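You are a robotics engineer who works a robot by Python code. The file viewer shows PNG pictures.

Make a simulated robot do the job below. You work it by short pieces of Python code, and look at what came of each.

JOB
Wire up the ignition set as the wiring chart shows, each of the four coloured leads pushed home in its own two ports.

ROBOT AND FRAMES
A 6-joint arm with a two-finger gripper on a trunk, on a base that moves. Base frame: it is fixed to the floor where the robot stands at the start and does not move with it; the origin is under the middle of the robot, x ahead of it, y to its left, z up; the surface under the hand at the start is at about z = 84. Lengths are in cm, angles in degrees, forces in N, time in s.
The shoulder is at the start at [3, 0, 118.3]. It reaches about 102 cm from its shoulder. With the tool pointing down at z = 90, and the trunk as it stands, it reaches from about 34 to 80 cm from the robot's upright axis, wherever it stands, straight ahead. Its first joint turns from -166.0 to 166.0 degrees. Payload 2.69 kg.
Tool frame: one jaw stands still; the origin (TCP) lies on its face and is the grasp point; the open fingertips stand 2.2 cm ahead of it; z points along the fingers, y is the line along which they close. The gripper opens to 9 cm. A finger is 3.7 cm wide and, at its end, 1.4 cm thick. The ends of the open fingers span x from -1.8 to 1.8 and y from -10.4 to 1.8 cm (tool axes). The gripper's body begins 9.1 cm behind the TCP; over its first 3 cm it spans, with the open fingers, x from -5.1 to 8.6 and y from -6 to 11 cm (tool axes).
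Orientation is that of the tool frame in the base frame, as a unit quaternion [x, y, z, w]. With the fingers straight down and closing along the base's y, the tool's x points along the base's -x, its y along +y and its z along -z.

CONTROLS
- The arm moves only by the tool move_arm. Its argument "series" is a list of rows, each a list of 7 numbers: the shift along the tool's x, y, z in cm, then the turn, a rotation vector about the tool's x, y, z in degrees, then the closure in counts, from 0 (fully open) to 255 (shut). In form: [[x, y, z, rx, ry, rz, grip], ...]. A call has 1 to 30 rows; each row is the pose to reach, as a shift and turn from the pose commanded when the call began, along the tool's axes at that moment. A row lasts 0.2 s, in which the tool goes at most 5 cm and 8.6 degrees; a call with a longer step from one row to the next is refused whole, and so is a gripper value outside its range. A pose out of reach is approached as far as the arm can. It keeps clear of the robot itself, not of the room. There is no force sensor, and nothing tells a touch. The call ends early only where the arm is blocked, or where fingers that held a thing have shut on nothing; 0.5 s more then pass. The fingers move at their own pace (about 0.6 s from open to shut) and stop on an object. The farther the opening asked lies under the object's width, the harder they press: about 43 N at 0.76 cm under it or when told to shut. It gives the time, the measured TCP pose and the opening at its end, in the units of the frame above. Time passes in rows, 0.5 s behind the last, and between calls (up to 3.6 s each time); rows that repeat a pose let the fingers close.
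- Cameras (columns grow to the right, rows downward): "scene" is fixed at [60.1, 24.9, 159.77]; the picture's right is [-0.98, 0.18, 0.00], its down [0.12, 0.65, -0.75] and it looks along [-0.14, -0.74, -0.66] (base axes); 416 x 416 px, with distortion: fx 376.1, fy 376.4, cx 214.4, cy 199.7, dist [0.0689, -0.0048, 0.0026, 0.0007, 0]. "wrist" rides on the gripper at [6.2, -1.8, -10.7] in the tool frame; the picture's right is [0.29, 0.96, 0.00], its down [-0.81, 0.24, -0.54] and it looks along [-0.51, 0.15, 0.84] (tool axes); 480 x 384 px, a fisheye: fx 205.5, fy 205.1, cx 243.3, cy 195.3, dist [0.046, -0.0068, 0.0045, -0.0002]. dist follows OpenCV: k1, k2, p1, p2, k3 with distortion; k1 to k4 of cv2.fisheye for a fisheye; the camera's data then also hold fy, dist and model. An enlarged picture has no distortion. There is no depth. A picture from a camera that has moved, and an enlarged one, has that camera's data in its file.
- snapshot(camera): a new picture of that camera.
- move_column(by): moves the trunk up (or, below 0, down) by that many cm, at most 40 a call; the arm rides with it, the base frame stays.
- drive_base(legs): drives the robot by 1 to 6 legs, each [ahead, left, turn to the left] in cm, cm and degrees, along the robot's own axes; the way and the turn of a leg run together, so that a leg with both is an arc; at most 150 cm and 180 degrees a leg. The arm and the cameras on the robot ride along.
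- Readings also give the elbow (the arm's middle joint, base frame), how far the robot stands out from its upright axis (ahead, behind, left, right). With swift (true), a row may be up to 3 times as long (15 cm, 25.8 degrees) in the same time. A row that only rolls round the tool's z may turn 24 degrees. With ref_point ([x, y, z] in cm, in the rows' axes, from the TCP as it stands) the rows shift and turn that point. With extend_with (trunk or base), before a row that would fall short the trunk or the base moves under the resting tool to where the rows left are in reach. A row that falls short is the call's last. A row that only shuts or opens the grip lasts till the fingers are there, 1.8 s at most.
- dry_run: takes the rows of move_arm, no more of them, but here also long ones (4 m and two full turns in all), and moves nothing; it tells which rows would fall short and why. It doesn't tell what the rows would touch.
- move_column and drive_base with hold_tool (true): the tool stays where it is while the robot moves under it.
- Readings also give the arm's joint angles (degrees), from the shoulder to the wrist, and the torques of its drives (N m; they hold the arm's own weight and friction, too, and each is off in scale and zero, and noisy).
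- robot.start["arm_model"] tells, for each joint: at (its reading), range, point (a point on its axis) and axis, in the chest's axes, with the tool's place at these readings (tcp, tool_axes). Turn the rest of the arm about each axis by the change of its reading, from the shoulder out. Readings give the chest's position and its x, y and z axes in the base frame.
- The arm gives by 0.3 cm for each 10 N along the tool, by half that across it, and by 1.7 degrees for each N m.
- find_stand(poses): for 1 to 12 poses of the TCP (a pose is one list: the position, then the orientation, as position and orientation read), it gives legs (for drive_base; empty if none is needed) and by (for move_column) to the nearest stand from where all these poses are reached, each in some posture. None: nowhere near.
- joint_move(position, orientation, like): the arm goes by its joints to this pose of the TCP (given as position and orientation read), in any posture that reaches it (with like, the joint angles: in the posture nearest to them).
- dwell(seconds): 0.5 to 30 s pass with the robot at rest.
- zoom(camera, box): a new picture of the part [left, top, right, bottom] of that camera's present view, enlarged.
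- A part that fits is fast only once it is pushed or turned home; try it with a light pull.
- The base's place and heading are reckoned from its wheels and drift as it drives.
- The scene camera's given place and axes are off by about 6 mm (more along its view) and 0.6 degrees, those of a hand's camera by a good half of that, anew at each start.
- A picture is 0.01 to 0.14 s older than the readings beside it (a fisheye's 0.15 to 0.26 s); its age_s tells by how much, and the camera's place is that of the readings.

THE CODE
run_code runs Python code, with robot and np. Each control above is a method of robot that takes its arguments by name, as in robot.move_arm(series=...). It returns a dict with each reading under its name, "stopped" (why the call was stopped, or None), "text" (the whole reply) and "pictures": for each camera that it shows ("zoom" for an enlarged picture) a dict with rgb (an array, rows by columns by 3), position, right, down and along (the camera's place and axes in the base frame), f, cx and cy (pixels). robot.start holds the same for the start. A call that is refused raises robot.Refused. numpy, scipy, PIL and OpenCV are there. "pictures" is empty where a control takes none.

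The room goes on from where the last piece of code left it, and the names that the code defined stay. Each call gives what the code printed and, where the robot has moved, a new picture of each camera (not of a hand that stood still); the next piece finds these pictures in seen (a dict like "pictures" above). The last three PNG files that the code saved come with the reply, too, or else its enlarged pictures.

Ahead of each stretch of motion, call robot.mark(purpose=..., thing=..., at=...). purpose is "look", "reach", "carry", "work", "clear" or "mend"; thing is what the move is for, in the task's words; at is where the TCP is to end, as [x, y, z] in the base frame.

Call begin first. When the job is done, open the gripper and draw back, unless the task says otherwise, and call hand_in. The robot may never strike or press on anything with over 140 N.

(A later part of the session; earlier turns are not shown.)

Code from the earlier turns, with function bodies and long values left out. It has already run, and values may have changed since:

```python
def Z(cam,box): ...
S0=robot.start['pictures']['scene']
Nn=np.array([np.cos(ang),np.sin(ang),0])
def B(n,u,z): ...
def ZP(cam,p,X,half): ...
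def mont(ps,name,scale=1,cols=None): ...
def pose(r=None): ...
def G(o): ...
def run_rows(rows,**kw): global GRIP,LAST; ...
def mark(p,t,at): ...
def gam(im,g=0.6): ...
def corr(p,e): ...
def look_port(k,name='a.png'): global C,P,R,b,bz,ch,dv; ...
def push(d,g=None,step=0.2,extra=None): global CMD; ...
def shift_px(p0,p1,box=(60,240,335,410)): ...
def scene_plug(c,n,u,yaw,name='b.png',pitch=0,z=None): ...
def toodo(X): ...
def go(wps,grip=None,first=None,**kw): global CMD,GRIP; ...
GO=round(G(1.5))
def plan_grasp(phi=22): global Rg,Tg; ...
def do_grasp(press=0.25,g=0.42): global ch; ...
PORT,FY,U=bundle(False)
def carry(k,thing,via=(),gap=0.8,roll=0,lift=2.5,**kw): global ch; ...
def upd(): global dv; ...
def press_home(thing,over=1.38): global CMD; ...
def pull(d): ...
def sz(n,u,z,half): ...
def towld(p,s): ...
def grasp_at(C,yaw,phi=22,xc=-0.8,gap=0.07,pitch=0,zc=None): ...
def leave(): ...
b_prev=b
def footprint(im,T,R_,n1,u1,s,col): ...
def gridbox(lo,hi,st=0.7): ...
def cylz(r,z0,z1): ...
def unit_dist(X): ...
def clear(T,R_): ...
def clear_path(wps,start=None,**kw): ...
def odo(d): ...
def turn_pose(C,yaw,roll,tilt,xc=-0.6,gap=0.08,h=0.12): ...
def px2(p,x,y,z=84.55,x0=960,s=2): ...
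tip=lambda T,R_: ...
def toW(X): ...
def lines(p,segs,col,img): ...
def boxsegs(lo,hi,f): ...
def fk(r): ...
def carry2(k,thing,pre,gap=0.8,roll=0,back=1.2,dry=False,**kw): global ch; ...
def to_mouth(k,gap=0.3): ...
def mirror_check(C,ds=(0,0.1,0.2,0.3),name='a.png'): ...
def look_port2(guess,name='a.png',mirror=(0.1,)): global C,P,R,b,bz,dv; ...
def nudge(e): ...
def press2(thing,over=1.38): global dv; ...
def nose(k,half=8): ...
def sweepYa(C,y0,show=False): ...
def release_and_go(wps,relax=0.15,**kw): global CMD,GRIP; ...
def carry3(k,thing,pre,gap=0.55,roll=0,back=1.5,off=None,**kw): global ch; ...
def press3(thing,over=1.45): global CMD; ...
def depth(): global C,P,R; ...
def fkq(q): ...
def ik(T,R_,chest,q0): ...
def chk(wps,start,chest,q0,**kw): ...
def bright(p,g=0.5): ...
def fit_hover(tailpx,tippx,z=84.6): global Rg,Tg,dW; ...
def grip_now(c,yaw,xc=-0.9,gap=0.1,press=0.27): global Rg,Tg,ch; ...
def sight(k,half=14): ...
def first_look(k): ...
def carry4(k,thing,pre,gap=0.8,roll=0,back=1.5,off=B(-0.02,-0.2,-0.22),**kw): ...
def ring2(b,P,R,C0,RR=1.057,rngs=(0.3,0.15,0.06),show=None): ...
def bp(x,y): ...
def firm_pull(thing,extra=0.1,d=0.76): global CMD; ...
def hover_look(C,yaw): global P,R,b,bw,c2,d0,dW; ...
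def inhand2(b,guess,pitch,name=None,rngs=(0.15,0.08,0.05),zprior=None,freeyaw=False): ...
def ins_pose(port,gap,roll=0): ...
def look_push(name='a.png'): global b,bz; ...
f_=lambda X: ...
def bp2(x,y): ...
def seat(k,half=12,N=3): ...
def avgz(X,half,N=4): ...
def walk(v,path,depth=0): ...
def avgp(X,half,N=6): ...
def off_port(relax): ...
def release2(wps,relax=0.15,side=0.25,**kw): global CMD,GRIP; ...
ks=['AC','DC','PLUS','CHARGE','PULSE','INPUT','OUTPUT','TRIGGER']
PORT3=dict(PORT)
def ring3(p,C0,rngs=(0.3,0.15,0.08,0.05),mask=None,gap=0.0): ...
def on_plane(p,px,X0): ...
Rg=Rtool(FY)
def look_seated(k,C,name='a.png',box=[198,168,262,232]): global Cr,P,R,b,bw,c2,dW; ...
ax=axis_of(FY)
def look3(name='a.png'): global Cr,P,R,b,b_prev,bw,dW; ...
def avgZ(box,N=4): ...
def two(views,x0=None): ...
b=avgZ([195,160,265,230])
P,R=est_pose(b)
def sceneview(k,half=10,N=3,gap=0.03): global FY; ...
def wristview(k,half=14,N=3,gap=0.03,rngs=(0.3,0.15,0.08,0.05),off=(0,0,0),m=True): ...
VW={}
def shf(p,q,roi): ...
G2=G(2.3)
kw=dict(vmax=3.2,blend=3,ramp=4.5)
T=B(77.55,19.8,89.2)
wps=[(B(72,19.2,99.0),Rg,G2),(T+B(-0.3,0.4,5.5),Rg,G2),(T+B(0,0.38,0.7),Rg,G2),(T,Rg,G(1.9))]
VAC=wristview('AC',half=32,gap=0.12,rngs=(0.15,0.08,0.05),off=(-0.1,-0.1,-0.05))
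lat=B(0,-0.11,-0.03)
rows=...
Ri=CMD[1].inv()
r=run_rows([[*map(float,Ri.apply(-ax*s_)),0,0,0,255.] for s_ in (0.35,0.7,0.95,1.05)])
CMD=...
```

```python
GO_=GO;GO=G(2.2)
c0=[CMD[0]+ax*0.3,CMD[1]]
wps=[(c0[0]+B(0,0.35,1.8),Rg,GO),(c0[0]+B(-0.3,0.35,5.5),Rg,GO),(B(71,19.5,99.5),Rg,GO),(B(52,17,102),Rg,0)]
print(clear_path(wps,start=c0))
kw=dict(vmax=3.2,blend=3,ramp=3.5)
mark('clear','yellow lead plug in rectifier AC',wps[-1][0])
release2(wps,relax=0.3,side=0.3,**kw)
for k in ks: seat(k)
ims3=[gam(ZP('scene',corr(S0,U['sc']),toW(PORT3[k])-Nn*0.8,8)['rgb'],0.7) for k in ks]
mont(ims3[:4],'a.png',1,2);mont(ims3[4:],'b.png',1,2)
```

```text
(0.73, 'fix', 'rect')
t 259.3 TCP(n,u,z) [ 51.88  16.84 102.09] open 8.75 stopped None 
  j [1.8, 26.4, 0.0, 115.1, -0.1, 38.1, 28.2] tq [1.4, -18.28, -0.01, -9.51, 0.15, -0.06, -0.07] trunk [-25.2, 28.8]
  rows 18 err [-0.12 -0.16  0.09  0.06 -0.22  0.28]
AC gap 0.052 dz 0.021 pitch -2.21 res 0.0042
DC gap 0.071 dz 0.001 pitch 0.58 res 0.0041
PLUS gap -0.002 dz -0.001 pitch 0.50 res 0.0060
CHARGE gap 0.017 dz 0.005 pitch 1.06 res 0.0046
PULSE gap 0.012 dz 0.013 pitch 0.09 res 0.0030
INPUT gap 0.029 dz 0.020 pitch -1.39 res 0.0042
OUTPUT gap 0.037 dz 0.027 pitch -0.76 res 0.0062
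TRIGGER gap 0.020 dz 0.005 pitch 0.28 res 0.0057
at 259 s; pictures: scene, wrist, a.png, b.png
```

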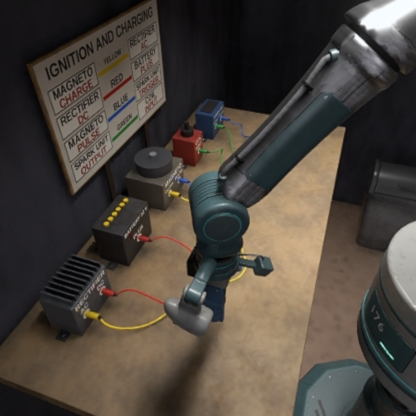

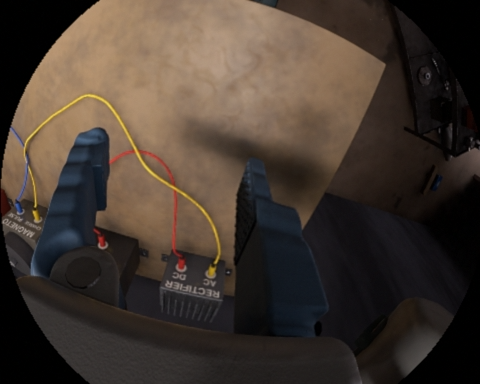

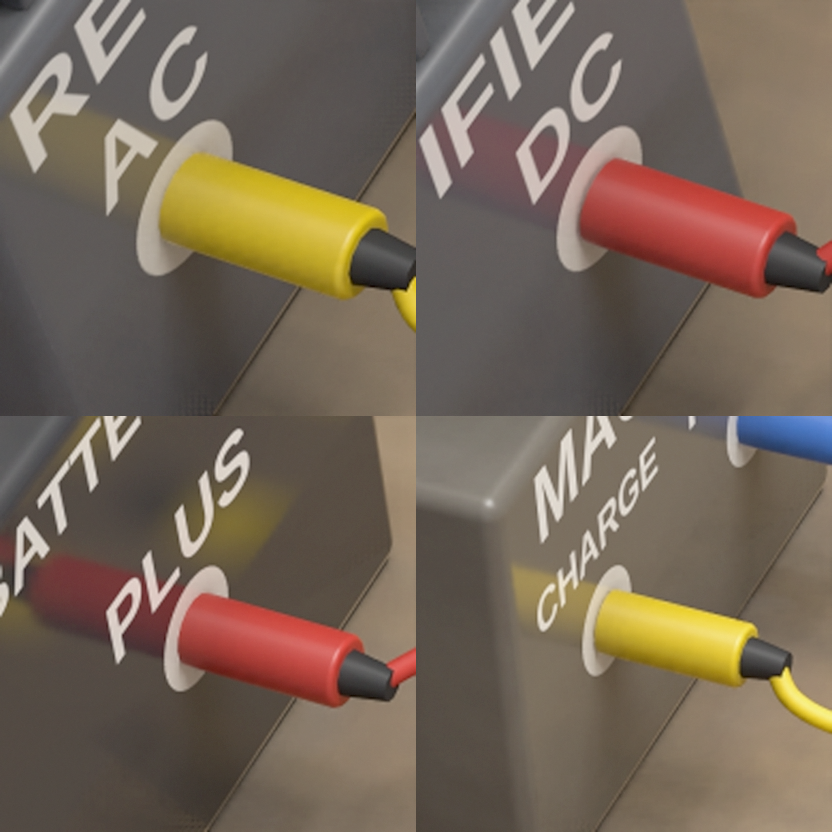

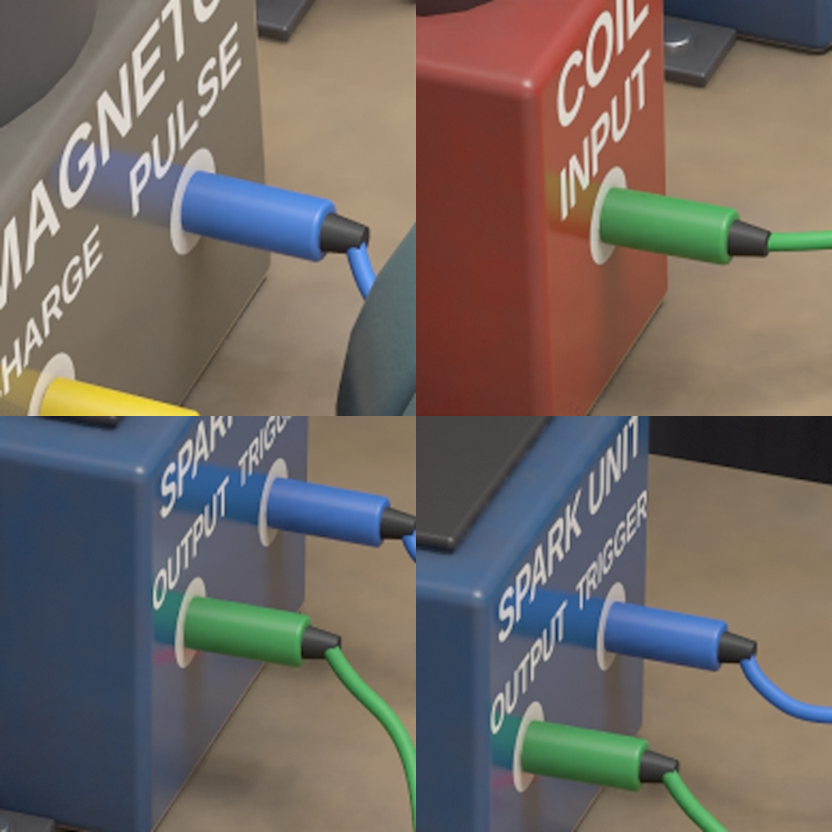

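```python
o=[]
for k in ['AC','DC']:
    VW[k]=[sceneview(k),wristview(k,m=False)];print(k);o+=two(VW[k])
mont(o,'a.png',1,2)
mont([gam(Z('scene',[10,0,200,190])['rgb'],0.7)],'b.png',2)
```

```text
ring3 [79.37 19.03 88.76] res 0.0020 151
ring3 [79.85 18.63 88.64] res 0.0023 142
AC
gap,du,dz,yaw,pitch [ 0.008 -0.009 -0.004  0.905 -0.469] 0.0073
ring3 [79.61 12.84 88.35] res 0.0021 145
ring3 [80.05 12.66 88.5 ] res 0.0021 144
DC
gap,du,dz,yaw,pitch [ 0.038 -0.008 -0.021  1.457  3.088] 0.0062
at 259 s; pictures: a.png, b.png
```

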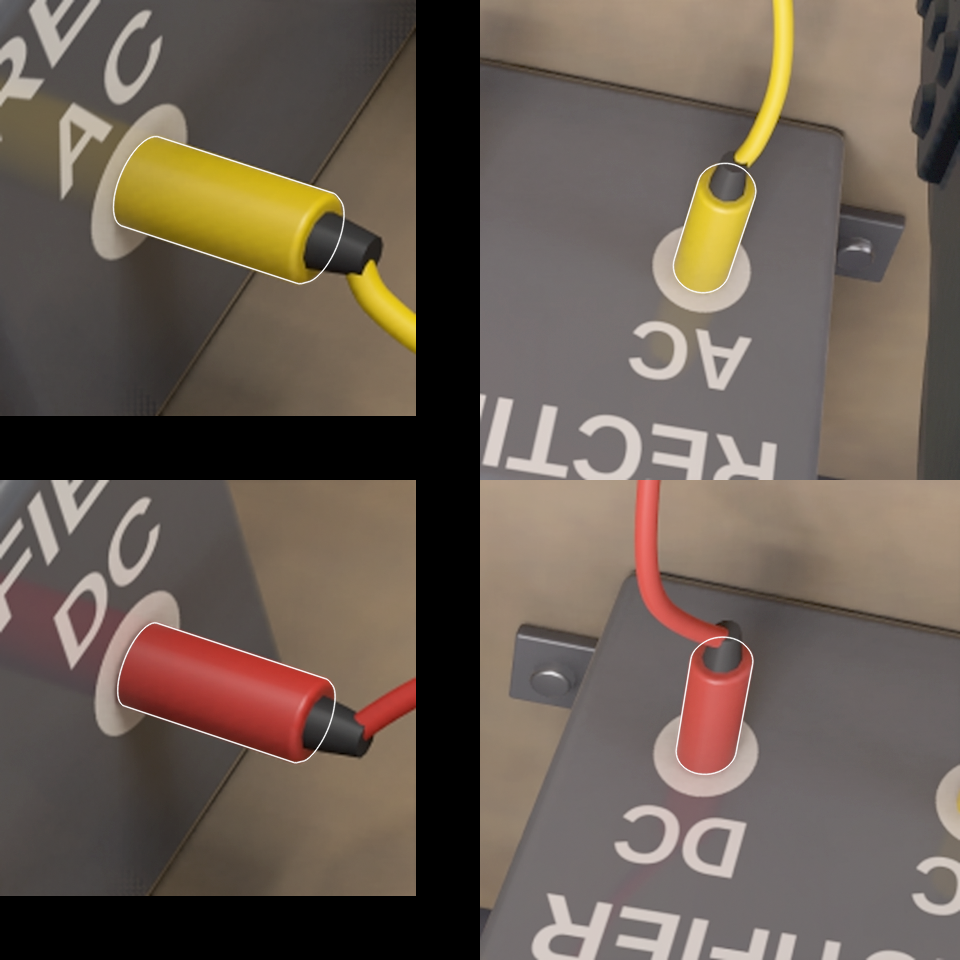

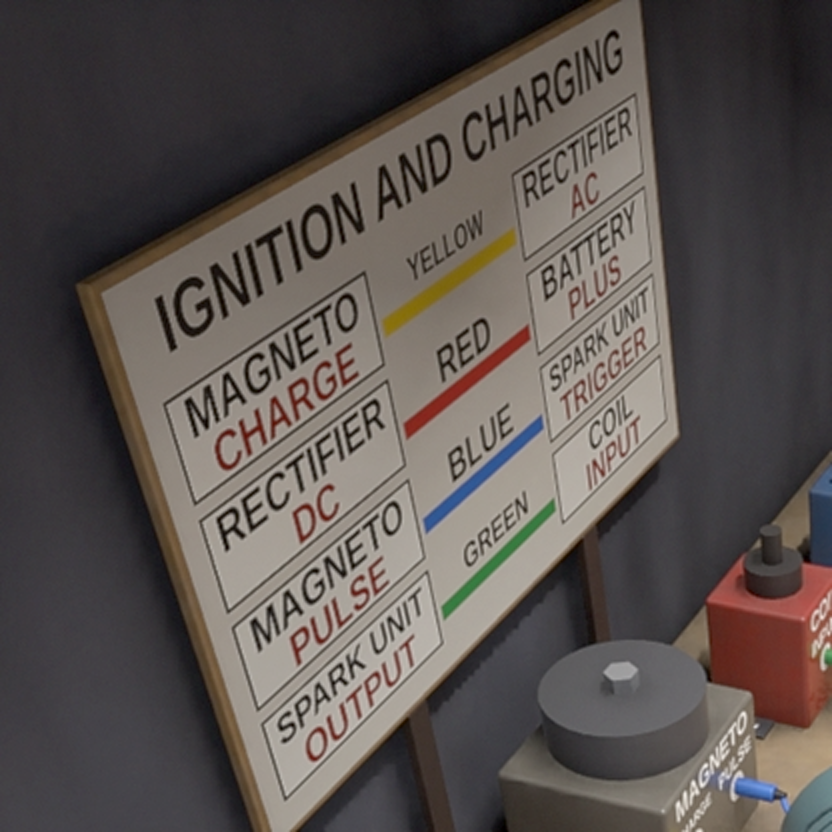

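Request:
hand_in()

```text
Handed in.
```

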